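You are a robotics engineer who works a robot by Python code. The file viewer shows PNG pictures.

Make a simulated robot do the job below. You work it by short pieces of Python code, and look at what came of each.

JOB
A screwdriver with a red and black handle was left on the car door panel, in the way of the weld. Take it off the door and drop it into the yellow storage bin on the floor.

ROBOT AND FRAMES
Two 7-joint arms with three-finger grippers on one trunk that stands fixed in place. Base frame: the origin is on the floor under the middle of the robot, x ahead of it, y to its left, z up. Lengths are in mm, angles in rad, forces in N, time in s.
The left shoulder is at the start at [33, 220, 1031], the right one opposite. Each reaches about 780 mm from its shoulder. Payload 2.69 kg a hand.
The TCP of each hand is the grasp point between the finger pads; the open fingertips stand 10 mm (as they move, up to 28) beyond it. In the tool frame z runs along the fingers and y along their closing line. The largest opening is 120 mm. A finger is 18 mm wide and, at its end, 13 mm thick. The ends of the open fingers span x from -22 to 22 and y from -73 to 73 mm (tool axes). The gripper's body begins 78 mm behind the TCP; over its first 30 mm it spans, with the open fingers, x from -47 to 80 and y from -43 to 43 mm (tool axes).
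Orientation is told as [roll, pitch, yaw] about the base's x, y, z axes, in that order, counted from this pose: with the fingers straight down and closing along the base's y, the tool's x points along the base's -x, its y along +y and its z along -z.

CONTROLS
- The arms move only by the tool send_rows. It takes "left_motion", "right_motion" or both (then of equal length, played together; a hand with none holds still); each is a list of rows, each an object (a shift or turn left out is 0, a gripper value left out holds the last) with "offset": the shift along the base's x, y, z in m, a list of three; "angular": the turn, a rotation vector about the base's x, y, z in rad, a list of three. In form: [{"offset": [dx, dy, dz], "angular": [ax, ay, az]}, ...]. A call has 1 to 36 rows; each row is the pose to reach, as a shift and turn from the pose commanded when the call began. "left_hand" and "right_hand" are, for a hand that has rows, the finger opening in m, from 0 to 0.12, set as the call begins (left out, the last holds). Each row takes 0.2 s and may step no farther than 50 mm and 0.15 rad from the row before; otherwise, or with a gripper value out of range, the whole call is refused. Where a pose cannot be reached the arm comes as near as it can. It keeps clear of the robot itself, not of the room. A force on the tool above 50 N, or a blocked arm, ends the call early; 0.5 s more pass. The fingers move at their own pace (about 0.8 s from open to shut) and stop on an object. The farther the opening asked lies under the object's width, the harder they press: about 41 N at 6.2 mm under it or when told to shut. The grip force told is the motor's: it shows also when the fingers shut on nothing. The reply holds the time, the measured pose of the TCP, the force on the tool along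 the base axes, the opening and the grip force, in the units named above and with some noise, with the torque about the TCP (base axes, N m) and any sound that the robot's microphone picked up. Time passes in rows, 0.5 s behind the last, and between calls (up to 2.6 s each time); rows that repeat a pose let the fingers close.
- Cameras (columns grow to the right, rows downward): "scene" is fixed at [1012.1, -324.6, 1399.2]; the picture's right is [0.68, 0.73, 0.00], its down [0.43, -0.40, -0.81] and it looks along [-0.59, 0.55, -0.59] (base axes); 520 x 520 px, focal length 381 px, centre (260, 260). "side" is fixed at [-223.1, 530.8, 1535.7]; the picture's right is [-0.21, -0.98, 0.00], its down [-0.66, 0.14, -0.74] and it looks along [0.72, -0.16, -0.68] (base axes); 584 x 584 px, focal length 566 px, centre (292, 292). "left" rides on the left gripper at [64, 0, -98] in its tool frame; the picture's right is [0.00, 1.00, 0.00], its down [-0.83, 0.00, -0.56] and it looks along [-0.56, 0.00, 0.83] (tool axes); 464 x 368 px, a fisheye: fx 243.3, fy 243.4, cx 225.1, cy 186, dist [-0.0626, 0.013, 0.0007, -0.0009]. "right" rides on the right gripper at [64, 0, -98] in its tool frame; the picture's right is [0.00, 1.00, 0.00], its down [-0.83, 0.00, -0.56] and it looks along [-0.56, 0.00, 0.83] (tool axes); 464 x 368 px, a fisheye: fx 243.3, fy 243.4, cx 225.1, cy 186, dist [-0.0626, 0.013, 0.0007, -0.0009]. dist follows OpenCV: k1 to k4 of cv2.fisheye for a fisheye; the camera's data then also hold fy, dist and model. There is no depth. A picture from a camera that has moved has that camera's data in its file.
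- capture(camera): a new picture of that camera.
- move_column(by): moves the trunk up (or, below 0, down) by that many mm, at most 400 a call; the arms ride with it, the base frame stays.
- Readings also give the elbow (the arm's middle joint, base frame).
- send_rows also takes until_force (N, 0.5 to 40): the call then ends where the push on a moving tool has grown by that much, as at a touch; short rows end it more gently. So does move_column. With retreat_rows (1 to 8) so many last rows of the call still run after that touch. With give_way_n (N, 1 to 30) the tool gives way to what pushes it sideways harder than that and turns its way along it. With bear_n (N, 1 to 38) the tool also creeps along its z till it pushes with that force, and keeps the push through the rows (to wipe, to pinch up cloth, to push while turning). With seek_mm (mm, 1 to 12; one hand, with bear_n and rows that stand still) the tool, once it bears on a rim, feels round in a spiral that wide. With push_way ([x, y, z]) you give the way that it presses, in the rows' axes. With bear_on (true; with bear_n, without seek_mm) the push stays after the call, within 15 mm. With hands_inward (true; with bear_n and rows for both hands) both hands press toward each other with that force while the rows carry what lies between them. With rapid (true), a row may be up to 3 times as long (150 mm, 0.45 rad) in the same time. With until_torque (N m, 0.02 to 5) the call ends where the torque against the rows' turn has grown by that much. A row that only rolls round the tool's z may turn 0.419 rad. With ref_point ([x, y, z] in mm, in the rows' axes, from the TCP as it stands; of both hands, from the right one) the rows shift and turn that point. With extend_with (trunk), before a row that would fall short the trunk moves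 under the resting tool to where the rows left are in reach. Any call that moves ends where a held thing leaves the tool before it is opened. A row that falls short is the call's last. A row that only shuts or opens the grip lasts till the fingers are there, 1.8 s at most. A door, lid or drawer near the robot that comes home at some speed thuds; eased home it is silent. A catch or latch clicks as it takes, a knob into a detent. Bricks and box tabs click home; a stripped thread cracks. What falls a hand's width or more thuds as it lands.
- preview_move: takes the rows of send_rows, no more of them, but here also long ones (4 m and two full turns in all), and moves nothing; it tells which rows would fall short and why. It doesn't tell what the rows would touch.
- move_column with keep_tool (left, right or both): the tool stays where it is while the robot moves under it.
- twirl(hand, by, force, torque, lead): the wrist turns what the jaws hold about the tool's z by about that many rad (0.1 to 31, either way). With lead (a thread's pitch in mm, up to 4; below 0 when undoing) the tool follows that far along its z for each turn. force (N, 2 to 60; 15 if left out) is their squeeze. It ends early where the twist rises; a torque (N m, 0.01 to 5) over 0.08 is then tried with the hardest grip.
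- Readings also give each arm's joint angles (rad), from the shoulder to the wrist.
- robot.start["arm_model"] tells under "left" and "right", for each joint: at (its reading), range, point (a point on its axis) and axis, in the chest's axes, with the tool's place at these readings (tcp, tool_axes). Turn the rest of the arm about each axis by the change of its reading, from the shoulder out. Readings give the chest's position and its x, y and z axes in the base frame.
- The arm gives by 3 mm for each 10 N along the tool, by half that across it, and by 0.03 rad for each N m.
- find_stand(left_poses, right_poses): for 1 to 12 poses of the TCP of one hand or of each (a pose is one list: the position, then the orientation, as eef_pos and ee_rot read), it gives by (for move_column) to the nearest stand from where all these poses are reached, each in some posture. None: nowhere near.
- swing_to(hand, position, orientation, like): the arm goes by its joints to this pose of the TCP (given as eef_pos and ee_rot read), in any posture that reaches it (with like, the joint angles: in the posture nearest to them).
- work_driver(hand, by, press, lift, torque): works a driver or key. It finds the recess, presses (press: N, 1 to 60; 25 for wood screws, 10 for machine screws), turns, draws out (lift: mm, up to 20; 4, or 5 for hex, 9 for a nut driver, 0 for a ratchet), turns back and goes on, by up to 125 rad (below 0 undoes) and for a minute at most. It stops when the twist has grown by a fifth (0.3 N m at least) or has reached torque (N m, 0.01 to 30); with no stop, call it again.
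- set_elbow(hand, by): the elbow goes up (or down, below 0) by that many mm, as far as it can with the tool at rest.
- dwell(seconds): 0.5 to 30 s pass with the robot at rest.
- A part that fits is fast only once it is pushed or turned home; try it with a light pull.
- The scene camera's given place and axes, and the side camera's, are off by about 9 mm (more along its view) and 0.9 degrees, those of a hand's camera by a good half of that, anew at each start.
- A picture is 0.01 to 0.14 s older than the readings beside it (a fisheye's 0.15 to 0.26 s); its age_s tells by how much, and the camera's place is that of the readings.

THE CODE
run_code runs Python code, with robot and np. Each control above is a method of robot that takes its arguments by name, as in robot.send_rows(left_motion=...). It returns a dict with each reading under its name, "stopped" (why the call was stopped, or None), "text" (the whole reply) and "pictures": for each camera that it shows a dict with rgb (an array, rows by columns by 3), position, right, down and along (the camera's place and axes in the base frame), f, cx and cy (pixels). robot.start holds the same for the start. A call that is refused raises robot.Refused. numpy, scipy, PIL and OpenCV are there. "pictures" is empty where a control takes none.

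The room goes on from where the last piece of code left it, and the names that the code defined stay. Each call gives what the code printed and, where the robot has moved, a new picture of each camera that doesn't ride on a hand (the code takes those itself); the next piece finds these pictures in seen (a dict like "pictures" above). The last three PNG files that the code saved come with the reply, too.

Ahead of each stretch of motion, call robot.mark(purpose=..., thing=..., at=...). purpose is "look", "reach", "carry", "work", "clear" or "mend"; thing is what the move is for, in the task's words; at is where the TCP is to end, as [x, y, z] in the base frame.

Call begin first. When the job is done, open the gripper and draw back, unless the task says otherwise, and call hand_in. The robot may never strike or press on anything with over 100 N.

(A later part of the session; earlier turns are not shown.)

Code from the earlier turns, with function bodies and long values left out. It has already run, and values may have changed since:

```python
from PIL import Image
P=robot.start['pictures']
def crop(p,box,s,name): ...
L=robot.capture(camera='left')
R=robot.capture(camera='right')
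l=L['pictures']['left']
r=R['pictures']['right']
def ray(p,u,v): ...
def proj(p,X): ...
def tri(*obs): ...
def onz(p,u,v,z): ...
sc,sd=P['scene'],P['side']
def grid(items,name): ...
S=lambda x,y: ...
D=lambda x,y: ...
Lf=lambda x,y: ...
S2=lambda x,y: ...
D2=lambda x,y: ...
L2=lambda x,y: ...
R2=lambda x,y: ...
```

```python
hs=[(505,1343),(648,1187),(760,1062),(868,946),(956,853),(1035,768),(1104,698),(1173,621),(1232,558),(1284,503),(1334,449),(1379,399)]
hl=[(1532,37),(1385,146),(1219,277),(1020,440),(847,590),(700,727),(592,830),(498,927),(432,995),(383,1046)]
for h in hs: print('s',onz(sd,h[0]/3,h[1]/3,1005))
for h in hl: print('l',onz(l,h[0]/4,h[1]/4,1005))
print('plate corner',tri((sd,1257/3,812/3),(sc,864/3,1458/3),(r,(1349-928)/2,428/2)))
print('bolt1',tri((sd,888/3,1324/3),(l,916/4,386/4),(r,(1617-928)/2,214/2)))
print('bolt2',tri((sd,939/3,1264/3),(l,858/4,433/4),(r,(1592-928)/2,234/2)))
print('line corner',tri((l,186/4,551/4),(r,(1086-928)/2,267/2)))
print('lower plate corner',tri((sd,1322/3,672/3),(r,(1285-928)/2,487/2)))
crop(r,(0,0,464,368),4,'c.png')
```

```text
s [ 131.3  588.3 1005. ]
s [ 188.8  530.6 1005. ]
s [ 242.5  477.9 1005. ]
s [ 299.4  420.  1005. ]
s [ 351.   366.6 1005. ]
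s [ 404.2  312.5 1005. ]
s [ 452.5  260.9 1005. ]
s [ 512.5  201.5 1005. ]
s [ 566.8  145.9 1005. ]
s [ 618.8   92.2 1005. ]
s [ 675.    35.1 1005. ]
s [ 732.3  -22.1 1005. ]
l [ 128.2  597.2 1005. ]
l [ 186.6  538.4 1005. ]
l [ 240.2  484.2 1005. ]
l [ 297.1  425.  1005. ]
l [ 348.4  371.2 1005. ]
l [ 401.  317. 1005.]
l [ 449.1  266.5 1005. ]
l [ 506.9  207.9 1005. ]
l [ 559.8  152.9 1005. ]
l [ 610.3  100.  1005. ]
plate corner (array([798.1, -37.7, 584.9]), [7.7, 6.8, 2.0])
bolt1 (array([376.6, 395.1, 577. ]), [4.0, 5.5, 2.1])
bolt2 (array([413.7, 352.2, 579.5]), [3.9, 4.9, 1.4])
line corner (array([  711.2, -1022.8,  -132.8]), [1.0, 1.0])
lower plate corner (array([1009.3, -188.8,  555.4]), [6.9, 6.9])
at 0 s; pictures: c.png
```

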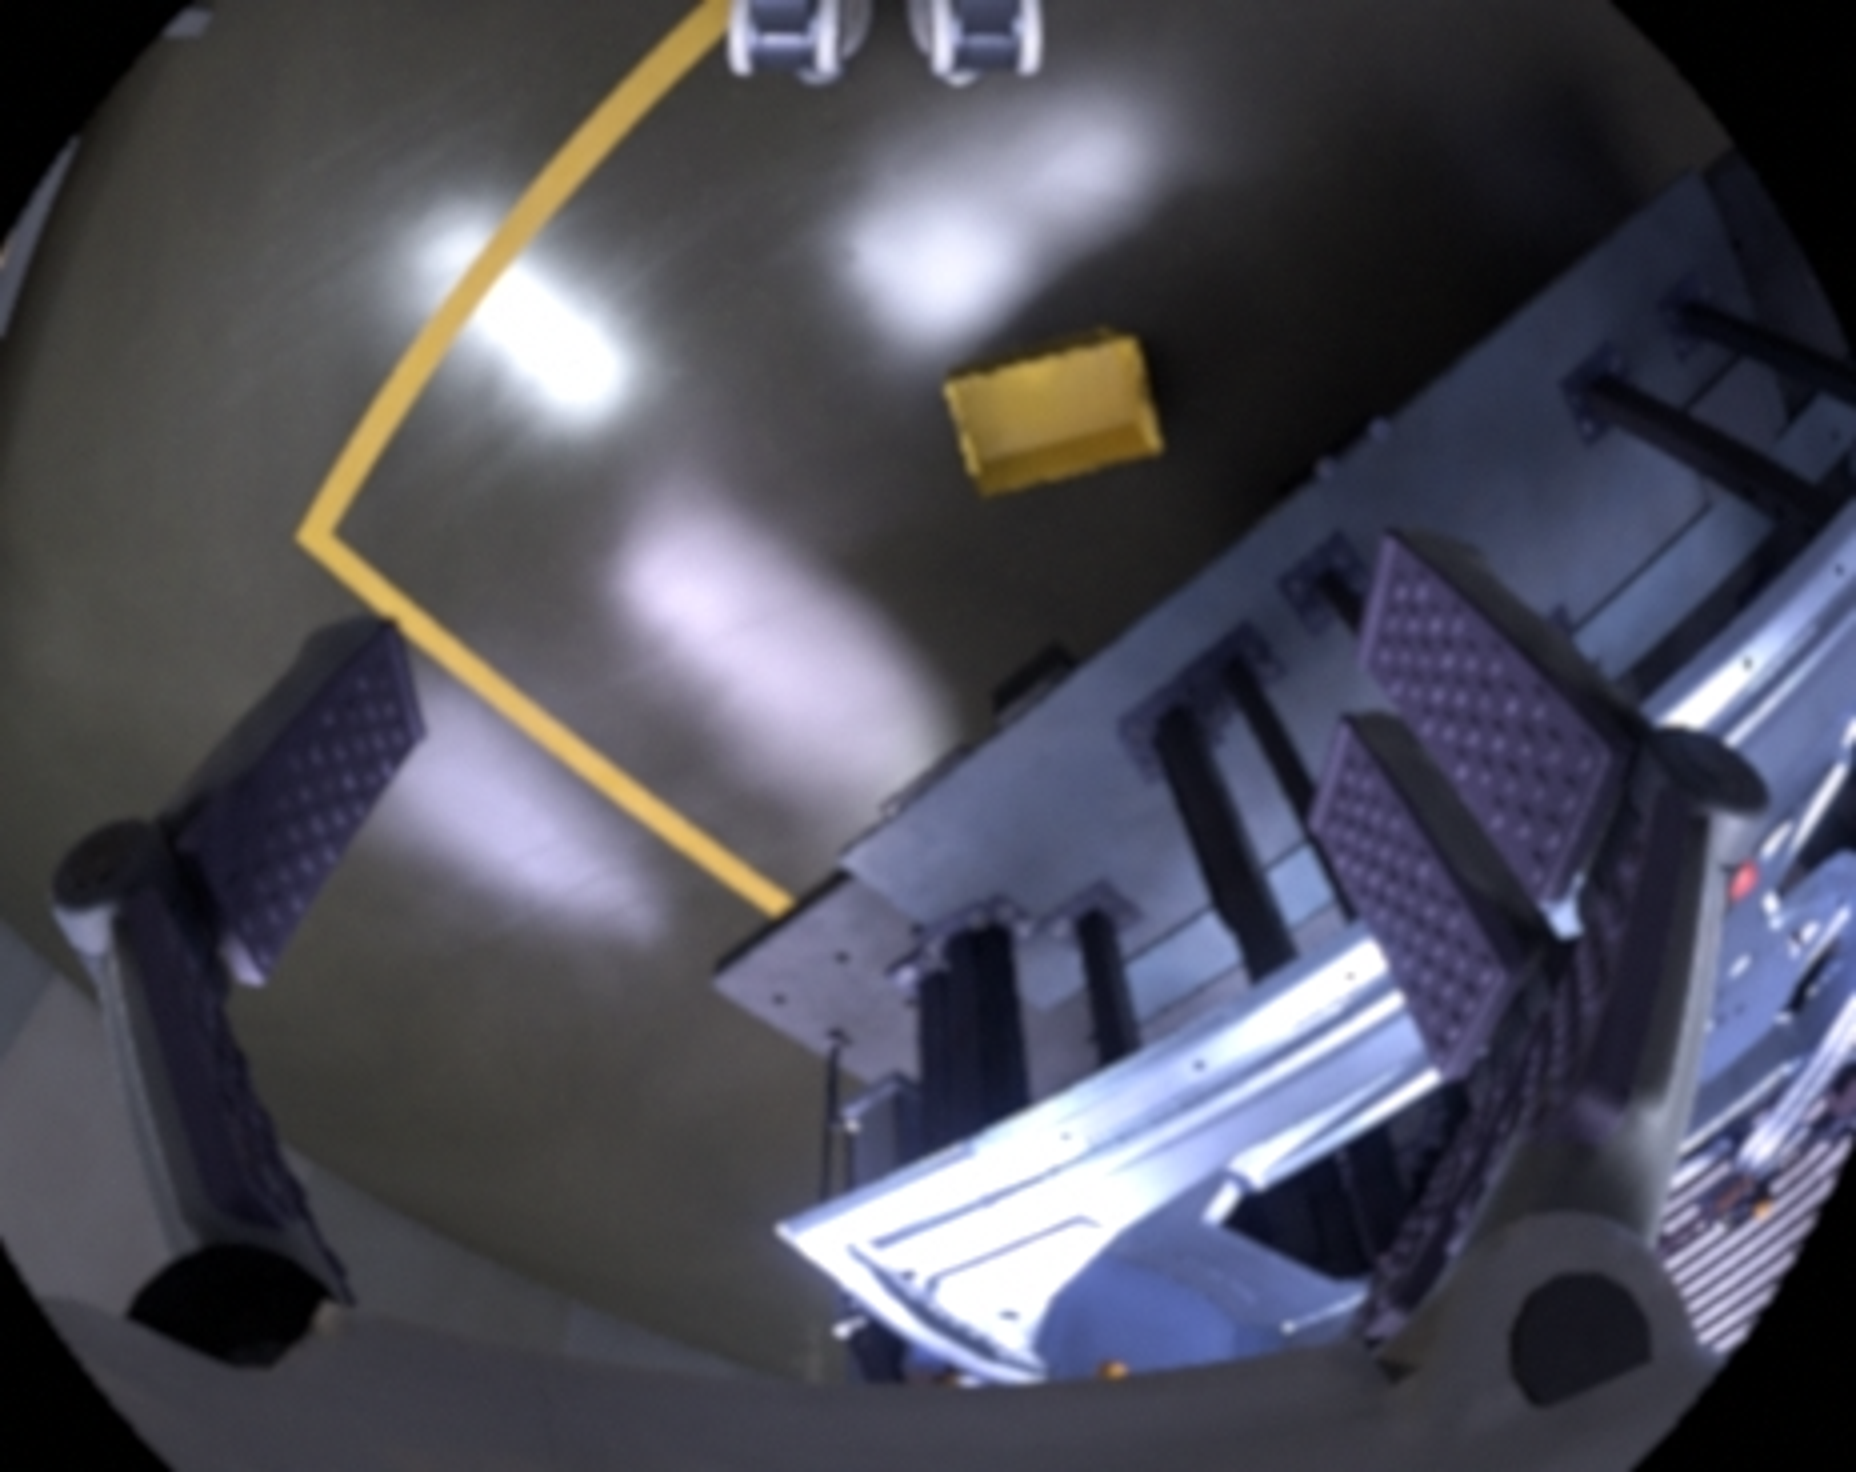

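```python
from scipy.spatial.transform import Rotation as Rot
R0=np.diag([-1.,1,-1])
def Rof(rpy): return Rot.from_euler('xyz',rpy)
st=robot.start
p0=np.array(st['left_eef_pos']);r0=Rof(st['left_ee_rot'])
H=np.array([531,500,970.])
for lean in (0,6,9,12,15,20):
  for pit in (0,-10):
    Rg=Rof([np.radians(lean),np.radians(pit),np.radians(-47)])
    z=(Rg.as_matrix()@R0)[:,2]
    g=H-20*z
    w=g-220.4*z
    res=robot.preview_move(left_motion=[{'offset':list((g+[0,0,80]-p0)/1000),'angular':list((Rg*r0.inv()).as_rotvec())},{'offset':list((g-p0)/1000),'angular':list((Rg*r0.inv()).as_rotvec())}])
    print(lean,pit,z.round(2),round(np.linalg.norm(w-[33,220,1031])),res['text'])
    print('   ',robot.find_stand(left_poses=[list(g)+list(Rg.as_euler('xyz'))])['text'])
print(res.keys())
for z in (80,120,160,250,350,500):
    print(z,robot.find_stand(left_poses=[[511,161,z,0,0,-1.27]])['text'],robot.find_stand(left_poses=[[511,161,z,0.4,0,-1.27]])['text'])
```

```text
0 0 [ 0.  0. -1.] 599 left hand would fall short: row 1, 2 (row 1: joint 6 at its end (1 is at the shoulder); short by 103.0 mm and 0.279 rad; no clear posture reaches the last pose from here; it does with the tool turned by [0.349, -0.384, 0.0] rad about the base axes; with extend_with the robot looks for a place from which the rows are in reach)
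    by: None
0 -10 [ 0.12 -0.13 -0.98] 590 left hand would fall short: row 1, 2 (row 1: joint 6 at its end (1 is at the shoulder); short by 87.0 mm and 0.244 rad; no clear posture reaches the last pose from here; it does with the tool turned by [0.349, -0.384, 0.087] rad about the base axes; with extend_with the robot looks for a place from which the rows are in reach)
    by: None
6 0 [ 0.08  0.07 -0.99] 575 left hand would fall short: row 1, 2 (row 1: the arm is stretched; short by 73.0 mm and 0.209 rad; no clear posture reaches the last pose from here; it does with the tool turned by [0.175, -0.192, 0.0] rad about the base axes; with extend_with the robot looks for a place from which the rows are in reach)
    by: None
6 -10 [ 0.19 -0.06 -0.98] 566 left hand would fall short: row 1, 2 (row 1: the arm is stretched; short by 51.0 mm and 0.14 rad; another posture of the arm reaches the last pose; with extend_with the robot looks for a place from which the rows are in reach)
    by: None
9 0 [ 0.11  0.11 -0.99] 563 left hand would fall short: row 1, 2 (row 1: the arm is stretched; short by 53.0 mm and 0.157 rad; another posture of the arm reaches the last pose; with extend_with the robot looks for a place from which the rows are in reach)
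    by: None
9 -10 [ 0.23 -0.02 -0.97] 554 left hand would fall short: row 1 (row 1: the arm is stretched; short by 33.0 mm and 0.087 rad; another posture of the arm reaches the last pose; with extend_with the robot looks for a place from which the rows are in reach)
    by: None
12 0 [ 0.15  0.14 -0.98] 551 left hand would fall short: row 1 (row 1: the arm is stretched; short by 32.0 mm and 0.087 rad; another posture of the arm reaches the last pose; with extend_with the robot looks for a place from which the rows are in reach)
    by: None
12 -10 [ 0.27  0.02 -0.96] 541 left hand would fall short: row 1 (row 1: the arm is stretched; short by 10.0 mm and 0.035 rad; another posture of the arm reaches the last pose; with extend_with the robot looks for a place from which the rows are in reach)
    by: None
15 0 [ 0.19  0.18 -0.97] 539 left hand would fall short: row 1 (row 1: the arm is stretched; short by 4.0 mm and 0.0 rad; another posture of the arm reaches the last pose; with extend_with the robot looks for a place from which the rows are in reach)
    by: None
15 -10 [ 0.3   0.05 -0.95] 529 every row is in reach
    by: 0.0
20 0 [ 0.25  0.23 -0.94] 519 every row is in reach
    by: 0.0
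20 -10 [ 0.36  0.11 -0.93] 509 every row is in reach
    by: 0.0
dict_keys(['stopped', 'text', 'every row is in reach', 'pictures'])
80 by: None by: None
120 by: None by: -300.0
160 by: -300.0 by: -300.0
250 by: -300.0 by: -200.0
350 by: -300.0 by: -200.0
500 by: -200.0 by: -300.0
at 0 s; pictures: scene, side
```

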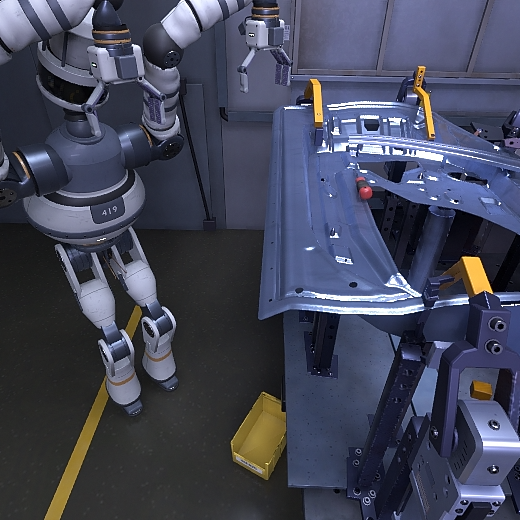

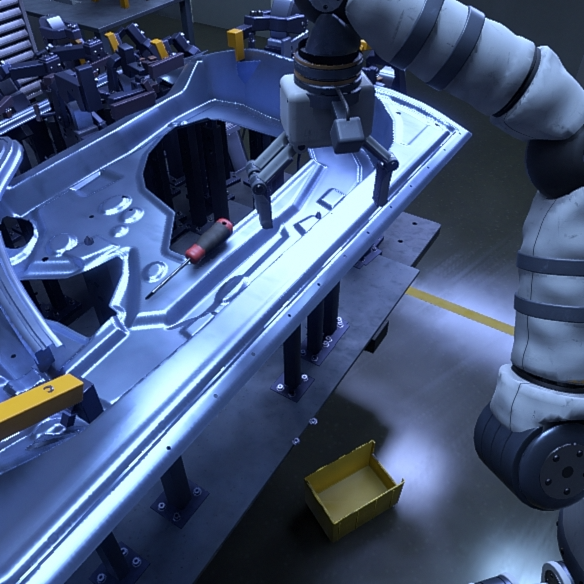

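```python
import time
t0=time.time()
def stand(p,R):
    return robot.find_stand(left_poses=[list(map(float,p))+list(map(float,R.as_euler('xyz')))])['by']
for el in (-80,-60,-40,-20,0,20):
    a=np.radians(el);d=np.array([np.cos(a),0,np.sin(a)])
    Rr=Rof([0,-(np.pi/2+a)+1e-3,0])
    out=[]
    for rr in range(740,1200,40):
        b=stand(np.array([33,220,1031])+rr*d,Rr); out.append((rr,b))
        if b is None and rr>800: break
    print(el,out,round(time.time()-t0))
    if time.time()-t0>100: break
```

```text
-80 [(740, -100.0), (780, -100.0), (820, -200.0), (860, -200.0), (900, -300.0), (940, -300.0), (980, None)] 1
-60 [(740, -100.0), (780, -100.0), (820, -200.0), (860, -200.0), (900, -300.0), (940, -300.0), (980, -300.0), (1020, -300.0), (1060, None)] 2
-40 [(740, -100.0), (780, -200.0), (820, -200.0), (860, -300.0), (900, -300.0), (940, -300.0), (980, None)] 3
-20 [(740, -200.0), (780, -300.0), (820, -300.0), (860, None)] 3
0 [(740, -100.0), (780, None), (820, None)] 3
20 [(740, 0.0), (780, None), (820, None)] 4
at 0 s; pictures: scene, side
```

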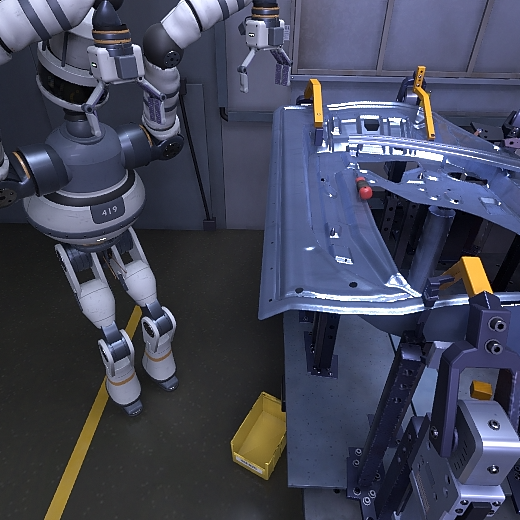

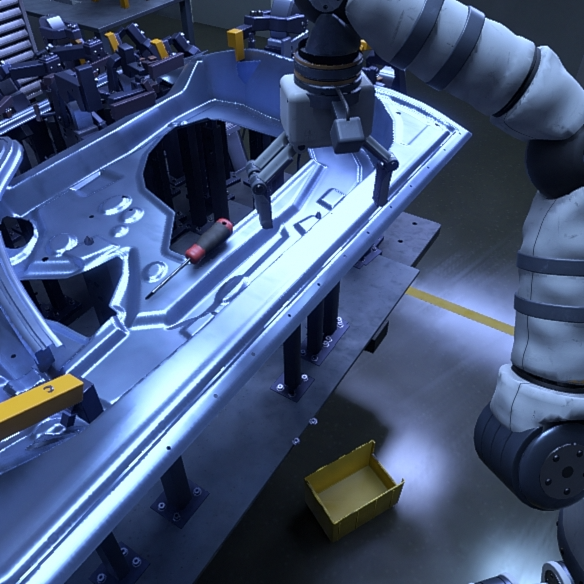

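```python
t0=time.time()
from scipy.optimize import least_squares
def standw(w,Rr):
    z=(Rr.as_matrix()@R0)[:,2]
    return stand(w+220.4*z,Rr)
pts={0:[],-100:[],-200:[],-300:[]}
for lev,els in ((0,(-50,-30,-10,10,30,50)),(-100,(-70,-55,-40,-20,0)),(-200,(-70,-55,-40,-20,0)),(-300,(-70,-55,-40,-20,0))):
    c=np.array([33,220,1031.+lev])
    for el in els:
        a=np.radians(el);d=np.array([np.cos(a),0,np.sin(a)])
        Rr=Rof([0.3,-(np.pi/2+a)+1e-3,0])
        lo,hi=400,800
        for _ in range(7):
            m=(lo+hi)/2;b=standw(c+m*d,Rr)
            if b is not None and lev<=b<=0: lo=m
            else: hi=m
        pts[lev].append((c+lo*d)[[0,2]]);print(lev,el,lo,end='; ')
    Q=np.array(pts[lev])
    f=least_squares(lambda x:np.hypot(Q[:,0]-x[0],Q[:,1]-x[1])-x[2],[33,1031+lev,550],loss='soft_l1')
    print('\n',lev,f.x.round(),f.fun.round(),round(time.time()-t0))
```

```text
0 -50 453.125; 0 -30 453.125; 0 -10 453.125; 0 10 534.375; 0 30 534.375; 0 50 534.375; 
 0 [  85. 1083.  462.] [  3. -22. -47.  14.   1.  -1.] 5
-100 -70 468.75; -100 -55 475.0; -100 -40 481.25; -100 -20 481.25; -100 0 481.25; 
 -100 [ 65. 921. 450.] [-0. -0.  1. -1.  0.] 9
-200 -70 468.75; -200 -55 481.25; -200 -40 490.625; -200 -20 496.875; -200 0 500.0; 
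 -200 [ 83. 826. 450.] [-0.  0.  0. -1.  0.] 13
-300 -70 565.625; -300 -55 584.375; -300 -40 596.875; -300 -20 606.25; -300 0 606.25; 
 -300 [110. 715. 529.] [-0.  1. -0. -1.  0.] 17
at 0 s; pictures: scene, side
```

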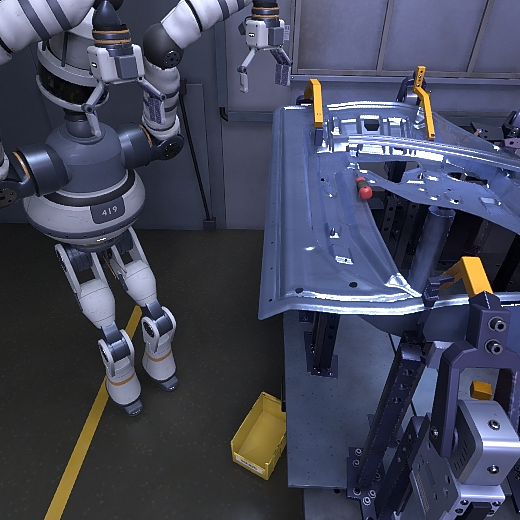

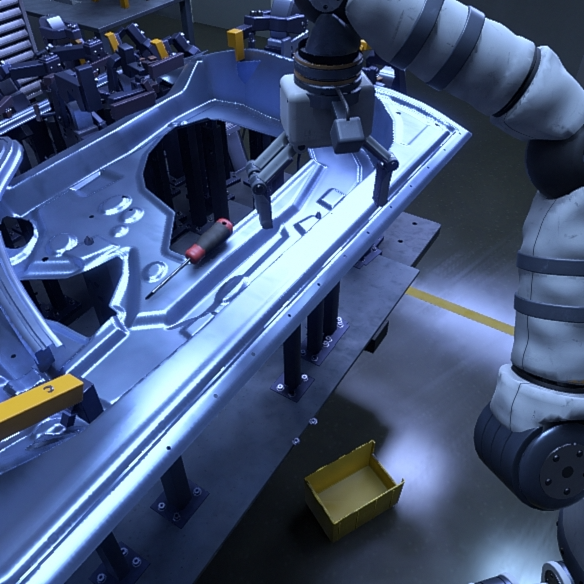

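```python
AM=st['arm_model']
def fk(q,cp,cR,hand='left'):
    m=AM[hand];Rr=np.eye(3);t=np.zeros(3);pts=[]
    for i in range(7):
        p=np.array(m['point'][i]);a=np.array(m['axis'][i]);a=a/np.linalg.norm(a)
        pts.append(Rr@p+t)
        Ri=Rot.from_rotvec(a*(q[i]-m['at'][i])).as_matrix()
        t=Rr@(p-Ri@p)+t;Rr=Rr@Ri
    tcp=Rr@np.array(m['tcp'])+t;TA=Rr@np.array(m['tool_axes']).T
    return cR@tcp+cp,cR@TA,[cR@p+cp for p in pts]
cp0=np.array(st['chest position']);cR0=np.array(st['chest axes']).T
q0=np.array(st['left_joint angles'])
print(fk(q0,cp0,cR0))
lim=np.array(AM['left']['range'])
def ik(q,p,Rr,cp,cR,n=30):
    q=q.copy();T=Rr.as_matrix()@R0
    def err(q):
        a,b,_=fk(q,cp,cR);return np.r_[(p-a)/1000,0.3*Rot.from_matrix(T@b.T).as_rotvec()]
    for _ in range(n):
        e=err(q)
        if np.linalg.norm(e)<2e-4:break
        J=np.array([(e-err(q+1e-5*np.eye(7)[i]))/1e-5 for i in range(7)]).T
        for _ in range(3):
            dq=J.T@np.linalg.solve(J@J.T+1e-4*np.eye(6),e)
            bad=((q>=lim[:,1]-1e-6)&(dq>0))|((q<=lim[:,0]+1e-6)&(dq<0))
            if not bad.any():break
            J[:,bad]=0
        dq*=min(1,0.15/np.abs(dq).max())
        q=np.clip(q+dq,lim[:,0],lim[:,1])
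    return q,np.linalg.norm(err(q))*1000
def ease(n,a=0.25):
    t=(np.arange(n)+0.5)/n;v=np.minimum(1,np.minimum(t,1-t)/a);s=np.cumsum(v);return s/s[-1]
def rows_of(poses,pc,rc):
    return [{'offset':[float(x) for x in (p-pc)/1000],'angular':[float(x) for x in (r_*rc.inv()).as_rotvec()]} for p,r_ in poses]
def slerp(a,b,s): return Rot.from_rotvec((b*a.inv()).as_rotvec()*s)*a
def bez(ctrl,ra,rb,n,rs=lambda s:s):
    ctrl=[np.array(c,float) for c in ctrl]
    def B(t):
        c=ctrl
        while len(c)>1:c=[(1-t)*c[i]+t*c[i+1] for i in range(len(c)-1)]
        return c[0]
    T=np.linspace(0,1,200);X=np.array([B(t) for t in T]);Ls=np.r_[0,np.cumsum(np.linalg.norm(np.diff(X,axis=0),axis=1))]
    return [(B(np.interp(s*Ls[-1],Ls,T)),slerp(ra,rb,rs(s))) for s in ease(n)]
Rg=Rof(np.radians([12,-7,-47]));zg=(Rg.as_matrix()@R0)[:,2]
pre=H-90*zg+np.array([-6,-5,0])
path=bez([p0,(440,465,1160),pre],r0,Rg,14)
q=q0
for p,r_ in path+[(H-20*zg,Rg)]:
    q,e=ik(q,p,r_,cp0,cR0);print(p.round(),q.round(2),round(e,1),fk(q,cp0,cR0)[2][3].round())
print(robot.preview_move(left_motion=rows_of(path+[(H-50*zg,Rg),(H-20*zg,Rg)],p0,r0))['text'])
```

```text
(array([ 279.8143115 ,  386.44198067, 1193.30126729]), array([[-9.99917814e-01, -1.24971149e-03,  1.83889815e-03],
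       [-1.22137819e-03,  9.99999023e-01,  9.31495184e-04],
       [-1.84007513e-03,  8.98157324e-04, -9.99918339e-01]]), [array([  32.81284,  152.896  , 1030.102  ]), array([  32.82604,  218.896  , 1030.102  ]), array([  73.5694202 ,  197.49654212, 1104.32134125]), array([ 174.86404565,  174.65920185, 1282.03852842]), array([ 215.5746634 ,  232.2182717 , 1338.85709975]), array([ 279.45511228,  386.2689977 , 1413.67488652]), array([ 279.56848527,  386.28724003, 1358.65267252])])
[ 284.  390. 1193.] [ 2.96 -0.23 -1.45  1.24  0.59 -1.99 -1.18] 0.1 [ 176.  179. 1282.]
[ 294.  395. 1191.] [ 2.94 -0.21 -1.44  1.21  0.61 -1.98 -1.19] 0.0 [ 180.  185. 1281.]
[ 312.  403. 1187.] [ 2.93 -0.18 -1.41  1.16  0.63 -1.95 -1.2 ] 0.0 [ 186.  194. 1278.]
[ 335.  415. 1180.] [ 2.9  -0.13 -1.38  1.1   0.66 -1.92 -1.22] 0.0 [ 194.  208. 1274.]
[ 359.  426. 1171.] [ 2.87 -0.08 -1.34  1.03  0.69 -1.89 -1.25] 0.0 [ 202.  222. 1269.]
[ 382.  436. 1161.] [ 2.83 -0.03 -1.31  0.95  0.72 -1.86 -1.28] 0.0 [ 211.  237. 1262.]
[ 404.  447. 1150.] [ 2.79  0.02 -1.28  0.88  0.74 -1.82 -1.31] 0.0 [ 219.  251. 1253.]
[ 426.  457. 1137.] [ 2.75  0.07 -1.25  0.81  0.76 -1.78 -1.35] 0.0 [ 228.  265. 1244.]
[ 447.  466. 1121.] [ 2.71  0.11 -1.22  0.75  0.78 -1.74 -1.39] 0.0 [ 236.  278. 1233.]
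[ 466.  474. 1104.] [ 2.67  0.15 -1.18  0.7   0.8  -1.7  -1.44] 0.0 [ 243.  289. 1221.]
[ 484.  482. 1085.] [ 2.62  0.19 -1.15  0.66  0.82 -1.65 -1.5 ] 0.0 [ 250.  299. 1209.]
[ 496.  487. 1070.] [ 2.59  0.21 -1.13  0.65  0.83 -1.61 -1.55] 0.0 [ 255.  304. 1201.]
[ 502.  489. 1061.] [ 2.57  0.21 -1.12  0.65  0.84 -1.58 -1.58] 0.2 [ 258.  306. 1196.]
[ 504.  490. 1057.] [ 2.57  0.22 -1.11  0.64  0.84 -1.57 -1.59] 0.0 [ 258.  306. 1195.]
[526. 499. 989.] [ 2.45  0.22 -1.06  0.7   0.89 -1.43 -1.62] 0.0 [ 276.  307. 1166.]
every row is in reach
at 0 s; pictures: scene, side
```

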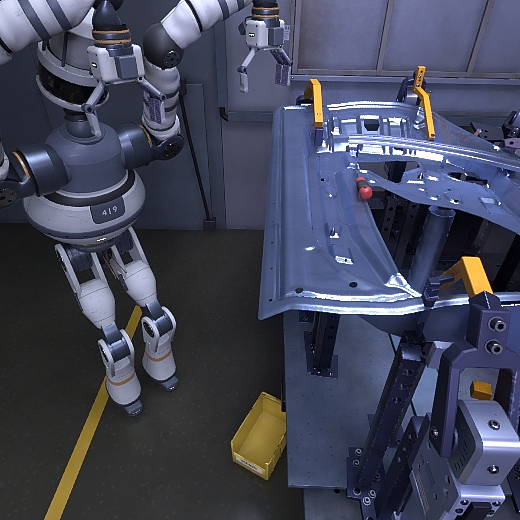

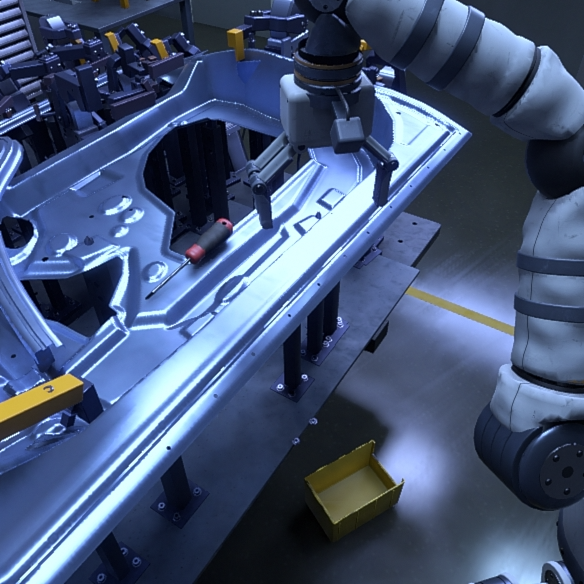

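```python
def avg(cam,n=6):
    ps=[robot.capture(camera=cam)['pictures'][cam] for _ in range(n)]
    p=dict(ps[-1]);p['rgb']=np.mean([x['rgb'] for x in ps],axis=0)
    for k in ('position','right','down','along'):p[k]=np.mean([x[k] for x in ps],axis=0)
    return p
A0={c:avg(c) for c in ('scene','side','left','right')}
g=H-20*zg
Rc=Rof(np.radians([12,0,-47]))
for via in ((385,190),(400,160),(430,140),(350,220)):
    way=[(pre,Rg),(g,Rg),(np.array([495,470,1085.]),Rg),(np.array([420,310,1100.]),Rc),(np.array([*via,1060.]),Rc),(np.array([via[0]+10,via[1]-30,900.]),Rc),(np.array([440,110,750.]),Rc),(np.array([460,100,600.]),Rc)]
    print(via,robot.preview_move(left_motion=rows_of(way,p0,r0))['text'])
    q=q0;pp,rp=p0,r0
    for p,r_ in way:
        for s in np.linspace(0.2,1,5): q,e=ik(q,pp+(p-pp)*s,slerp(rp,r_,s),cp0,cR0)
        pp,rp=p,r_
        F=fk(q,cp0,cR0)[2];print('  ',p.round(),q.round(2),round(e,1),F[3].round(),F[5].round())
```

```text
(385, 190) left hand would fall short: row 4, 5, 6, 7, 8 (row 4: joint 1, 2 at its end (1 is at the shoulder); short by 8.0 mm and 0.0 rad; another posture of the arm reaches the last pose; with extend_with the robot looks for a place from which the rows are in reach)
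   [ 504.  490. 1057.] [ 2.57  0.22 -1.1   0.65  0.83 -1.57 -1.59] 0.1 [ 258.  307. 1195.] [ 453.  478. 1271.]
   [526. 499. 989.] [ 2.45  0.23 -1.05  0.7   0.88 -1.43 -1.62] 0.0 [ 276.  308. 1167.] [ 475.  487. 1203.]
   [ 495.  470. 1085.] [ 2.63  0.16 -1.12  0.69  0.82 -1.61 -1.58] 0.0 [ 251.  290. 1212.] [ 444.  458. 1299.]
   [ 420.  310. 1100.] [ 2.97 -0.4  -0.89  1.4   0.62 -1.48 -1.52] 6.5 [ 180.  125. 1265.] [ 393.  283. 1317.]
   [ 385.  190. 1060.] [ 2.97 -0.4  -0.49  1.25  0.46 -1.55 -1.11] 78.6 [ 185.  117. 1259.] [ 446.  182. 1285.]
   [395. 160. 900.] [ 2.97 -0.4  -0.04  1.83  0.32 -0.76 -0.87] 40.3 [ 185.  106. 1253.] [ 404.  132. 1097.]
   [440. 110. 750.] [ 2.61 -0.4   0.12  1.74 -0.06 -0.41 -0.37] 0.0 [ 251.  102. 1186.] [407.  79. 966.]
   [460. 100. 600.] [ 2.08 -0.4   0.01  1.35 -0.41 -0.33 -0.04] 0.0 [ 302.  105. 1052.] [427.  69. 816.]
(400, 160) left hand would fall short: row 4, 5, 6, 7, 8 (row 4: joint 1, 2 at its end (1 is at the shoulder); short by 8.0 mm and 0.0 rad; another posture of the arm reaches the last pose; with extend_with the robot looks for a place from which the rows are in reach)
   [ 504.  490. 1057.] [ 2.57  0.22 -1.1   0.65  0.83 -1.57 -1.59] 0.1 [ 258.  307. 1195.] [ 453.  478. 1271.]
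   [526. 499. 989.] [ 2.45  0.23 -1.05  0.7   0.88 -1.43 -1.62] 0.0 [ 276.  308. 1167.] [ 475.  487. 1203.]
   [ 495.  470. 1085.] [ 2.63  0.16 -1.12  0.69  0.82 -1.61 -1.58] 0.0 [ 251.  290. 1212.] [ 444.  458. 1299.]
   [ 420.  310. 1100.] [ 2.97 -0.4  -0.89  1.4   0.62 -1.48 -1.52] 6.5 [ 180.  125. 1265.] [ 393.  283. 1317.]
   [ 400.  160. 1060.] [ 2.97 -0.4  -0.34  1.17  0.38 -1.55 -0.94] 70.5 [ 185.  114. 1257.] [ 453.  136. 1284.]
   [410. 130. 900.] [ 2.97  0.04  0.46  1.89 -0.62 -0.82 -0.01] 0.0 [ 194.  218. 1274.] [ 377.   99. 1116.]
   [440. 110. 750.] [ 2.56 -0.18  0.31  1.74 -0.71 -0.5   0.14] 0.0 [ 272.  158. 1187.] [407.  79. 966.]
   [460. 100. 600.] [ 2.07 -0.3   0.14  1.35 -0.76 -0.39  0.21] 0.0 [ 310.  128. 1052.] [427.  69. 816.]
(430, 140) left hand would fall short: row 4, 5, 6, 7, 8 (row 4: joint 1, 2 at its end (1 is at the shoulder); short by 8.0 mm and 0.0 rad; another posture of the arm reaches the last pose; with extend_with the robot looks for a place from which the rows are in reach)
   [ 504.  490. 1057.] [ 2.57  0.22 -1.1   0.65  0.83 -1.57 -1.59] 0.1 [ 258.  307. 1195.] [ 453.  478. 1271.]
   [526. 499. 989.] [ 2.45  0.23 -1.05  0.7   0.88 -1.43 -1.62] 0.0 [ 276.  308. 1167.] [ 475.  487. 1203.]
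   [ 495.  470. 1085.] [ 2.63  0.16 -1.12  0.69  0.82 -1.61 -1.58] 0.0 [ 251.  290. 1212.] [ 444.  458. 1299.]
   [ 420.  310. 1100.] [ 2.97 -0.4  -0.89  1.4   0.62 -1.48 -1.52] 6.5 [ 180.  125. 1265.] [ 393.  283. 1317.]
   [ 430.  140. 1060.] [ 2.97 -0.4  -0.24  1.13  0.32 -1.51 -0.84] 47.0 [ 186.  111. 1255.] [ 455.  108. 1281.]
   [440. 110. 900.] [ 2.97 -0.24  0.26  1.72 -0.15 -0.79 -0.38] 0.1 [ 190.  143. 1265.] [ 407.   79. 1116.]
   [440. 110. 750.] [ 2.61 -0.37  0.15  1.74 -0.16 -0.41 -0.29] 0.0 [ 254.  110. 1187.] [407.  79. 966.]
   [460. 100. 600.] [ 2.08 -0.4   0.01  1.35 -0.41 -0.33 -0.04] 0.0 [ 302.  105. 1052.] [427.  69. 816.]
(350, 220) left hand would fall short: row 4, 5, 6, 7, 8 (row 4: joint 1, 2 at its end (1 is at the shoulder); short by 8.0 mm and 0.0 rad; another posture of the arm reaches the last pose; with extend_with the robot looks for a place from which the rows are in reach)
   [ 504.  490. 1057.] [ 2.57  0.22 -1.1   0.65  0.83 -1.57 -1.59] 0.1 [ 258.  307. 1195.] [ 453.  478. 1271.]
   [526. 499. 989.] [ 2.45  0.23 -1.05  0.7   0.88 -1.43 -1.62] 0.0 [ 276.  308. 1167.] [ 475.  487. 1203.]
   [ 495.  470. 1085.] [ 2.63  0.16 -1.12  0.69  0.82 -1.61 -1.58] 0.0 [ 251.  290. 1212.] [ 444.  458. 1299.]
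   [ 420.  310. 1100.] [ 2.97 -0.4  -0.89  1.4   0.62 -1.48 -1.52] 6.5 [ 180.  125. 1265.] [ 393.  283. 1317.]
   [ 350.  220. 1060.] [ 2.97 -0.4  -0.69  1.38  0.55 -1.57 -1.34] 96.7 [ 183.  122. 1262.] [ 423.  242. 1287.]
   [360. 190. 900.] [ 2.97 -0.4  -0.16  1.96  0.48 -0.71 -1.12] 59.8 [ 186.  109. 1254.] [ 385.  176. 1085.]
   [440. 110. 750.] [ 2.61 -0.4   0.12  1.74 -0.06 -0.41 -0.37] 0.1 [ 251.  102. 1186.] [407.  79. 966.]
   [460. 100. 600.] [ 2.08 -0.4   0.01  1.35 -0.41 -0.33 -0.04] 0.0 [ 302.  105. 1052.] [427.  69. 816.]
at 0 s; pictures: scene, side
```

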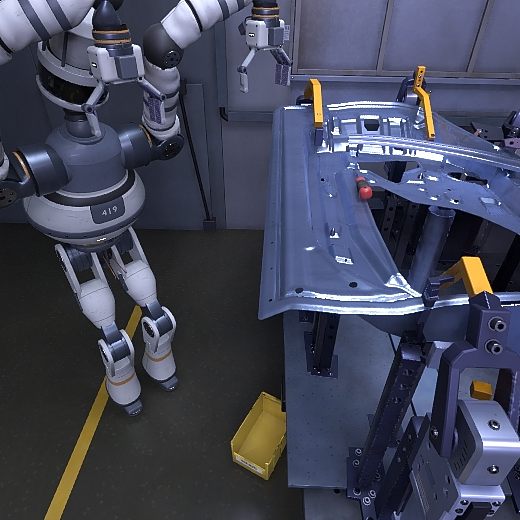

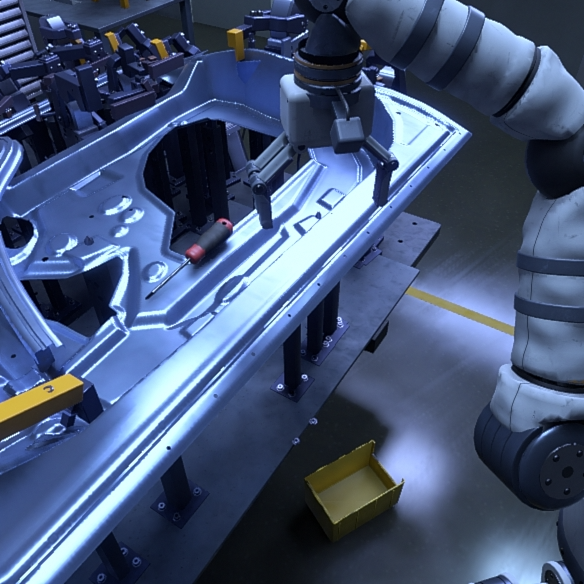

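```python
def ik_fix(q,p,Rr,cp,cR,q3):
    T=Rr.as_matrix()@R0
    def f(x):
        a,b,_=fk(x,cp,cR);return np.r_[(p-a)/1000,0.3*Rot.from_matrix(T@b.T).as_rotvec(),x[2]-q3]
    s=least_squares(f,np.clip(q,lim[:,0]+1e-4,lim[:,1]-1e-4),bounds=(lim[:,0],lim[:,1]));return s.x,np.linalg.norm(s.fun)*1000
def clear_pt(p):
    s=(p[0]+p[1])/2**.5
    d1=np.hypot(max(0,690/2**.5-s),max(0,p[2]-1020,990-p[2]))
    d2=np.hypot(max(0,735/2**.5-s),max(0,p[2]-585,480-p[2]))
    return d1,d2
def clearance(q,cp,cR):
    t,T,F=fk(q,cp,cR)
    segs={'up':(F[1],F[3],62),'fore':(F[3],F[5],58),'hand':(F[5],t-70*T[:,2],52),'fing':(t-70*T[:,2],t+10*T[:,2],30),'tip':(t+20*T[:,2],t+20*T[:,2]+155*T[:,0],5)}
    return {k:round(min(min(clear_pt(a+(b-a)*s)) for s in np.linspace(0,1,12))-rad) for k,(a,b,rad) in segs.items()}
q,_=ik(q0,pre,Rg,cp0,cR0,100);sols={}
for q3 in np.arange(-1.0,1.21,0.2):
    q,e=ik_fix(q,pre,Rg,cp0,cR0,q3);sols[round(q3,1)]=q
for q3 in (0.2,0.4,0.8):
    qe=sols[q3];print('q3',q3,qe.round(2))
    for s in np.linspace(0,1,6):
        t,T,F=fk(q0+(qe-q0)*s,cp0,cR0);print('   swing',t.round(),T[:,2].round(2),F[3].round(),F[5].round())
    way=[(g,Rg),(np.array([495,470,1085.]),Rg),(np.array([450,310,1100.]),Rc),(np.array([420,140,1060.]),Rc),(np.array([430,110,900.]),Rc),(np.array([450,90,750.]),Rc),(np.array([460,90,600.]),Rc)]
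    q=qe;pp,rp=pre,Rg
    for p,r_ in way:
        for s in np.linspace(0.1,1,10): q,e=ik(q,pp+(p-pp)*s,slerp(rp,r_,s),cp0,cR0)
        pp,rp=p,r_
        F=fk(q,cp0,cR0)[2];print('  ',p.round(),q.round(2),round(e,1),F[3].round(),F[5].round(),clearance(q,cp0,cR0))
```

```text
q3 0.2 [ 2.76  0.58  0.2   0.64 -0.55 -1.51 -1.16]
   swing [ 280.  386. 1193.] [ 0.  0. -1.] [ 175.  175. 1282.] [ 279.  386. 1414.]
   swing [ 316.  420. 1139.] [-0.2   0.01 -0.98] [ 194.  220. 1274.] [ 360.  418. 1355.]
   swing [ 360.  442. 1093.] [-0.26  0.06 -0.96] [ 208.  263. 1260.] [ 417.  429. 1305.]
   swing [ 410.  454. 1060.] [-0.18  0.1  -0.98] [ 216.  303. 1242.] [ 451.  433. 1275.]
   swing [ 462.  465. 1047.] [-0.    0.09 -1.  ] [ 218.  340. 1222.] [ 463.  445. 1267.]
   swing [ 504.  490. 1057.] [ 0.23  0.05 -0.97] [ 214.  374. 1200.] [ 453.  478. 1271.]
   [526. 499. 989.] [ 2.65  0.62  0.21  0.7  -0.55 -1.35 -1.15] 0.1 [ 227.  383. 1175.] [ 475.  487. 1203.] {'up': 100, 'fore': 102, 'hand': -15, 'fing': -30, 'tip': 15}
   [ 495.  470. 1085.] [ 2.84  0.55  0.19  0.69 -0.55 -1.55 -1.11] 0.1 [ 203.  366. 1218.] [ 443.  458. 1299.] {'up': 145, 'fore': 157, 'hand': 81, 'fing': 25, 'tip': 22}
   [ 450.  310. 1100.] [ 2.97  0.59  0.76  1.29 -0.96 -1.68 -0.44] 0.0 [ 171.  365. 1243.] [ 417.  279. 1316.] {'up': 170, 'fore': 190, 'hand': 96, 'fing': 40, 'tip': 55}
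   [ 420.  140. 1060.] [ 2.94  0.33  0.9   1.52 -0.81 -1.52  0.  ] 0.0 [ 189.  293. 1266.] [ 387.  109. 1276.] {'up': 199, 'fore': 228, 'hand': 100, 'fing': 65, 'tip': 80}
   [430. 110. 900.] [ 2.72  0.24  0.79  1.77 -0.99 -1.11  0.26] 0.0 [ 242.  270. 1228.] [ 397.   79. 1116.] {'up': 172, 'fore': 121, 'hand': 71, 'fing': 92, 'tip': 141}
   [450.  90. 750.] [ 2.39  0.06  0.64  1.66 -1.2  -0.82  0.43] 0.0 [ 300.  219. 1149.] [417.  59. 966.] {'up': 115, 'fore': 83, 'hand': 102, 'fing': 176, 'tip': 189}
   [460.  90. 600.] [ 1.98 -0.07  0.49  1.33 -1.34 -0.66  0.49] 0.0 [ 323.  185. 1031.] [427.  59. 816.] {'up': 67, 'fore': 71, 'hand': 116, 'fing': 99, 'tip': 116}
q3 0.4 [ 2.74  0.64  0.4   0.64 -0.74 -1.55 -1.11]
   swing [ 280.  386. 1193.] [ 0.  0. -1.] [ 175.  175. 1282.] [ 279.  386. 1414.]
   swing [ 315.  418. 1133.] [-0.24 -0.   -0.97] [ 196.  223. 1273.] [ 368.  418. 1347.]
   swing [ 359.  437. 1083.] [-0.31  0.06 -0.95] [ 211.  268. 1257.] [ 429.  425. 1292.]
   swing [ 411.  448. 1050.] [-0.23  0.11 -0.97] [ 219.  309. 1237.] [ 462.  424. 1263.]
   swing [ 464.  459. 1041.] [-0.03  0.1  -0.99] [ 219.  348. 1215.] [ 470.  438. 1261.]
   swing [ 504.  490. 1057.] [ 0.23  0.05 -0.97] [ 212.  383. 1193.] [ 453.  478. 1271.]
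   [526. 499. 989.] [ 2.62  0.68  0.41  0.7  -0.74 -1.39 -1.09] 0.1 [ 224.  393. 1167.] [ 475.  487. 1203.] {'up': 92, 'fore': 95, 'hand': -15, 'fing': -30, 'tip': 15}
   [ 495.  470. 1085.] [ 2.81  0.61  0.4   0.69 -0.74 -1.59 -1.06] 0.1 [ 202.  377. 1209.] [ 443.  458. 1299.] {'up': 136, 'fore': 147, 'hand': 81, 'fing': 25, 'tip': 22}
   [ 450.  310. 1100.] [ 2.97  0.59  0.76  1.29 -0.96 -1.68 -0.44] 0.0 [ 171.  365. 1243.] [ 417.  279. 1316.] {'up': 170, 'fore': 190, 'hand': 96, 'fing': 40, 'tip': 55}
   [ 420.  140. 1060.] [ 2.94  0.33  0.9   1.52 -0.81 -1.52  0.  ] 0.0 [ 189.  293. 1266.] [ 387.  109. 1276.] {'up': 199, 'fore': 228, 'hand': 100, 'fing': 65, 'tip': 80}
   [430. 110. 900.] [ 2.72  0.24  0.79  1.77 -0.99 -1.11  0.26] 0.0 [ 242.  270. 1228.] [ 397.   79. 1116.] {'up': 172, 'fore': 121, 'hand': 71, 'fing': 92, 'tip': 141}
   [450.  90. 750.] [ 2.39  0.06  0.64  1.66 -1.2  -0.82  0.43] 0.0 [ 300.  219. 1149.] [417.  59. 966.] {'up': 115, 'fore': 83, 'hand': 102, 'fing': 176, 'tip': 189}
   [460.  90. 600.] [ 1.98 -0.07  0.49  1.33 -1.34 -0.66  0.49] 0.0 [ 323.  185. 1031.] [427.  59. 816.] {'up': 67, 'fore': 71, 'hand': 116, 'fing': 99, 'tip': 116}
q3 0.8 [ 2.66  0.73  0.8   0.64 -1.08 -1.64 -1.03]
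   swing [ 280.  386. 1193.] [ 0.  0. -1.] [ 175.  175. 1282.] [ 279.  386. 1414.]
   swing [ 315.  412. 1119.] [-0.32 -0.02 -0.95] [ 202.  227. 1269.] [ 386.  416. 1328.]
   swing [ 361.  425. 1063.] [-0.42  0.07 -0.9 ] [ 220.  275. 1248.] [ 453.  410. 1263.]
   swing [ 417.  430. 1031.] [-0.31  0.13 -0.94] [ 228.  318. 1224.] [ 485.  400. 1239.]
   swing [ 471.  443. 1031.] [-0.06  0.11 -0.99] [ 226.  359. 1200.] [ 485.  418. 1250.]
   swing [ 504.  490. 1057.] [ 0.23  0.05 -0.97] [ 213.  398. 1176.] [ 453.  478. 1271.]
   [526. 499. 989.] [ 2.53  0.78  0.8   0.7  -1.08 -1.49 -1.01] 0.1 [ 222.  408. 1147.] [ 475.  487. 1203.] {'up': 72, 'fore': 76, 'hand': -15, 'fing': -30, 'tip': 15}
   [ 495.  470. 1085.] [ 2.73  0.71  0.8   0.69 -1.08 -1.69 -0.98] 0.1 [ 205.  393. 1190.] [ 443.  458. 1299.] {'up': 117, 'fore': 125, 'hand': 81, 'fing': 25, 'tip': 22}
   [ 450.  310. 1100.] [ 2.94  0.62  0.83  1.29 -1.01 -1.72 -0.42] 0.0 [ 175.  370. 1236.] [ 417.  279. 1316.] {'up': 164, 'fore': 181, 'hand': 96, 'fing': 40, 'tip': 55}
   [ 420.  140. 1060.] [ 2.91  0.35  0.95  1.52 -0.85 -1.55  0.03] 0.0 [ 194.  298. 1261.] [ 387.  109. 1276.] {'up': 194, 'fore': 221, 'hand': 100, 'fing': 65, 'tip': 80}
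   [430. 110. 900.] [ 2.69  0.27  0.83  1.77 -1.04 -1.14  0.28] 0.0 [ 246.  276. 1222.] [ 397.   79. 1116.] {'up': 165, 'fore': 121, 'hand': 71, 'fing': 92, 'tip': 141}
   [450.  90. 750.] [ 2.36  0.09  0.68  1.66 -1.25 -0.87  0.45] 0.0 [ 302.  227. 1143.] [417.  59. 966.] {'up': 105, 'fore': 79, 'hand': 102, 'fing': 176, 'tip': 189}
   [460.  90. 600.] [ 1.96 -0.04  0.54  1.33 -1.4  -0.7   0.5 ] 0.0 [ 324.  193. 1027.] [427.  59. 816.] {'up': 60, 'fore': 64, 'hand': 116, 'fing': 99, 'tip': 116}
at 0 s; pictures: none, as the robot has not moved
```

```python
for pe,rpy in (((485,480,1105),(13,-7,-47)),((478,476,1115),(14,-7,-47)),((490,482,1105),(16,-8,-47))):
  for q3 in (0.2,0.4):
    Re=Rof(np.radians(rpy));qe,e=ik_fix(sols[q3],np.array(pe,float),Re,cp0,cR0,q3);print(pe,rpy,q3,qe.round(2),round(e,1))
    print('   ',[tuple(int(v) for v in fk(q0+(qe-q0)*s,cp0,cR0)[0]) for s in np.linspace(0,1,9)])
```

```text
(485, 480, 1105) (13, -7, -47) 0.2 [ 2.85  0.55  0.2   0.63 -0.57 -1.6  -1.14] 0.0
    [(279, 386, 1193), (299, 405, 1163), (321, 421, 1136), (346, 433, 1113), (375, 441, 1096), (405, 447, 1085), (436, 453, 1083), (463, 463, 1090), (485, 480, 1105)]
(485, 480, 1105) (13, -7, -47) 0.4 [ 2.83  0.61  0.4   0.63 -0.76 -1.64 -1.09] 0.0
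    [(279, 386, 1193), (298, 404, 1158), (320, 419, 1128), (346, 429, 1104), (376, 436, 1086), (407, 441, 1076), (438, 447, 1077), (465, 459, 1087), (485, 480, 1105)]
(478, 476, 1115) (14, -7, -47) 0.2 [ 2.92  0.56  0.2   0.71 -0.6  -1.58 -1.11] 0.0
    [(279, 386, 1193), (296, 406, 1163), (315, 422, 1137), (339, 434, 1114), (366, 443, 1098), (396, 449, 1089), (426, 454, 1088), (454, 462, 1097), (478, 476, 1115)]
(478, 476, 1115) (14, -7, -47) 0.4 [ 2.89  0.62  0.4   0.71 -0.78 -1.63 -1.06] 0.0
    [(279, 386, 1193), (295, 405, 1158), (315, 420, 1129), (338, 431, 1105), (366, 438, 1087), (397, 443, 1079), (429, 448, 1081), (456, 458, 1093), (478, 475, 1115)]
(490, 482, 1105) (16, -8, -47) 0.2 [ 2.91  0.57  0.2   0.74 -0.61 -1.51 -1.1 ] 0.0
    [(279, 386, 1193), (296, 408, 1161), (316, 426, 1133), (341, 440, 1109), (369, 449, 1091), (401, 456, 1080), (433, 461, 1078), (464, 468, 1086), (490, 482, 1105)]
(490, 482, 1105) (16, -8, -47) 0.4 [ 2.88  0.64  0.4   0.74 -0.8  -1.55 -1.04] 0.0
    [(279, 386, 1193), (295, 407, 1157), (315, 424, 1125), (340, 436, 1099), (369, 444, 1080), (402, 449, 1069), (435, 455, 1070), (466, 464, 1082), (490, 482, 1105)]
at 0 s; pictures: none, as the robot has not moved
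```

```python
rim=[tri((l,715/4,938/4),(sd,997/3,640/3)),tri((sc,897/3,871/3),(sd,1311/3,373/3)),tri((sc,1058/3,853/3),(sd,1195/3,339/3))]
print(rim)
assert max(x[0][2] for x in rim)<1028
pe=np.array([497,486,1090.]);rpy=np.radians([13,-7,-47])
qe,e=ik_fix(sols[0.2],pe,Rof(rpy),cp0,cR0,0.2);print(qe.round(2),e)
def show(res):
    for k in ('stopped','t','left_eef_pos','left_ee_rot','left_force','left_ft_torque','left_opening','left_finger_force','left_joint angles','left_elbow','right_eef_pos','right_ee_rot','right_elbow','chest position','chest axes','trunk travel left (down, up)'):print(k,res.get(k))
robot.mark(purpose='reach',thing='screwdriver',at=[float(x) for x in pe])
res=robot.swing_to(hand='left',position=[float(x) for x in pe],orientation=[float(x) for x in rpy],like=[float(x) for x in qe])
print(res['text'])
A1={c:avg(c,4) for c in ('scene','side','left')}
crop(A1['left'],(0,0,464,368),4,'c.png')
```

```text
[(array([ 477.7,  315.5, 1033.1]), [2.2, 2.2]), (array([ 734.7,   23.8, 1024.5]), [5.5, 5.5]), (array([ 785. ,   87.5, 1031. ]), [4.9, 4.9])]
Traceback (most recent call last):
  File "code12", line 4, in <module>
    assert max(x[0][2] for x in rim)<1028
           ^^^^^^^^^^^^^^^^^^^^^^^^^^^^^^
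AssertionError
at 0 s; pictures: none, as the robot has not moved
```

```python
for i in range(10): print(tri((sd,hs[i][0]/3,hs[i][1]/3),(l,hl[i][0]/4,hl[i][1]/4)),end=' ')
print()
print('inner rim edge',[onz(sd,u/3,v/3,1035) for u,v in ((430,1135),(600,995),(820,780),(1020,605))],[onz(l,u/4,v/4,1035) for u,v in ((1500,365),(1100,680),(800,895))],[onz(sc,u/3,v/3,1035) for u,v in ((915,520),(935,690))])
for pe,rpy,q3 in (((478,476,1118),(14,-7,-47),0.1),((474,474,1130),(14,-7,-47),0.1),((476,474,1135),(14,-7,-47),0.15),((476,474,1135),(14,-7,-47),0.0)):
    Re=Rof(np.radians(rpy));qe,e=ik_fix(sols[0.2],np.array(pe,float),Re,cp0,cR0,q3);print(pe,rpy,q3,qe.round(2),round(e,1))
    o=[]
    for s in np.linspace(0,1,9):
        t,T,F=fk(q0+(qe-q0)*s,cp0,cR0);o.append((int(t[0]),int(t[1]),int(t[2]),int(min((t+T@np.array([a,b,10]))[2] for a in(-22,22) for b in (-73,73)))))
    print('   ',o)
```

```text
(array([ 129.1,  589.8, 1011.2]), [2.7, 2.7]) (array([ 186.1,  532.7, 1011. ]), [2.6, 2.6]) (array([ 238.7,  480.2, 1011. ]), [2.1, 2.1]) (array([ 294.6,  422.7, 1011. ]), [1.7, 1.7]) (array([ 344.7,  370.1, 1011.7]), [1.6, 1.6]) (array([ 395.8,  317.2, 1012.5]), [1.7, 1.7]) (array([ 444.1,  266.7, 1011.3]), [2.4, 2.4]) (array([ 503.2,  207.9, 1010.1]), [2.7, 2.7]) (array([ 563.4,  149.1, 1004.7]), [2.9, 2.9]) (array([ 621. ,   91.7, 1000.5]), [3.0, 3.0]) 
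inner rim edge [array([ 206.9,  607.5, 1035. ]), array([ 265.5,  538.4, 1035. ]), array([ 381.6,  425.1, 1035. ]), array([ 502.4,  294. , 1035. ])] [array([ 249.3,  571.9, 1035. ]), array([ 364.6,  450.3, 1035. ]), array([ 453.7,  352.2, 1035. ])] [array([ 464.9,  334.9, 1035. ]), array([ 643. ,  150.9, 1035. ])]
(478, 476, 1118) (14, -7, -47) 0.1 [ 2.92  0.52  0.1   0.69 -0.5  -1.58 -1.15] 0.0
    [(279, 386, 1193, 1183), (297, 406, 1166, 1152), (317, 422, 1141, 1125), (341, 434, 1121, 1103), (368, 443, 1105, 1089), (397, 450, 1096, 1082), (427, 456, 1095, 1078), (454, 463, 1102, 1081), (478, 476, 1118, 1088)]
(474, 474, 1130) (14, -7, -47) 0.1 [ 2.91  0.5   0.1   0.64 -0.49 -1.62 -1.16] 0.0
    [(279, 386, 1193, 1183), (297, 404, 1167, 1153), (318, 419, 1144, 1128), (342, 431, 1126, 1108), (369, 439, 1112, 1096), (398, 446, 1105, 1091), (427, 452, 1105, 1088), (452, 460, 1114, 1093), (474, 474, 1130, 1100)]
(476, 474, 1135) (14, -7, -47) 0.15 [ 2.88  0.5   0.15  0.56 -0.52 -1.66 -1.17] 0.0
    [(279, 386, 1193, 1183), (299, 403, 1167, 1153), (322, 417, 1145, 1128), (348, 427, 1126, 1109), (376, 435, 1114, 1097), (405, 440, 1108, 1093), (433, 447, 1109, 1092), (457, 457, 1119, 1098), (476, 474, 1135, 1105)]
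(476, 474, 1135) (14, -7, -47) 0.0 [ 2.88  0.46 -0.    0.56 -0.38 -1.64 -1.21] 0.0
    [(279, 386, 1193, 1183), (300, 403, 1170, 1157), (322, 418, 1150, 1135), (348, 429, 1133, 1117), (375, 437, 1120, 1106), (404, 444, 1114, 1099), (431, 450, 1114, 1096), (456, 459, 1121, 1100), (476, 474, 1135, 1105)]
at 0 s; pictures: none, as the robot has not moved
```

```python
pe=np.array([478,476,1122.]);rpy=np.radians([14,-7,-47])
qe,e=ik_fix(sols[0.2],pe,Rof(rpy),cp0,cR0,0.15);print(qe.round(2),e)
robot.mark(purpose='reach',thing='screwdriver',at=[float(x) for x in pe])
res=robot.swing_to(hand='left',position=[float(x) for x in pe],orientation=[float(x) for x in rpy],like=[float(x) for x in qe])
print(res['text'])
A1={c:avg(c,4) for c in ('scene','side','left')}
crop(A1['left'],(0,0,464,368),4,'c.png')
```

```text
[ 2.9   0.53  0.15  0.65 -0.54 -1.6  -1.14] 9.626010821663613e-08
t: 2.6
left_eef_pos: [479.0, 475.6, 1120.9]
left_ee_rot: [0.241, -0.119, -0.817]
left_force: [0.0, -0.4, 0.5]
left_ft_torque: [-0.02, 0.01, 0.01]
left_opening: 120.0
left_finger_force: 0.1
left_joint angles: [2.899, 0.518, 0.133, 0.656, -0.52, -1.6, -1.145]
left_elbow: [193.0, 361.5, 1234.0]
right_eef_pos: [281.5, 12.6, 1169.6]
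right_ee_rot: [0.001, -0.002, 0.0]
right_force: [0.5, 0.3, 0.3]
right_ft_torque: [0.01, 0.03, 0.03]
right_opening: 120.0
right_finger_force: 0.0
right_joint angles: [2.944, 0.079, 1.426, 1.197, -0.552, -1.888, 1.215]
right_elbow: [178.4, -214.3, 1282.5]
trunk travel left (down, up): [-395.0, 43.0]
chest position: [13.7, -1.3, 1036.9]
chest axes: [[0.9496, 0.0, -0.3135], [0.0, 1.0, 0.0], [0.3135, 0.0, 0.9496]]
at 3 s; pictures: scene, side, c.png
```

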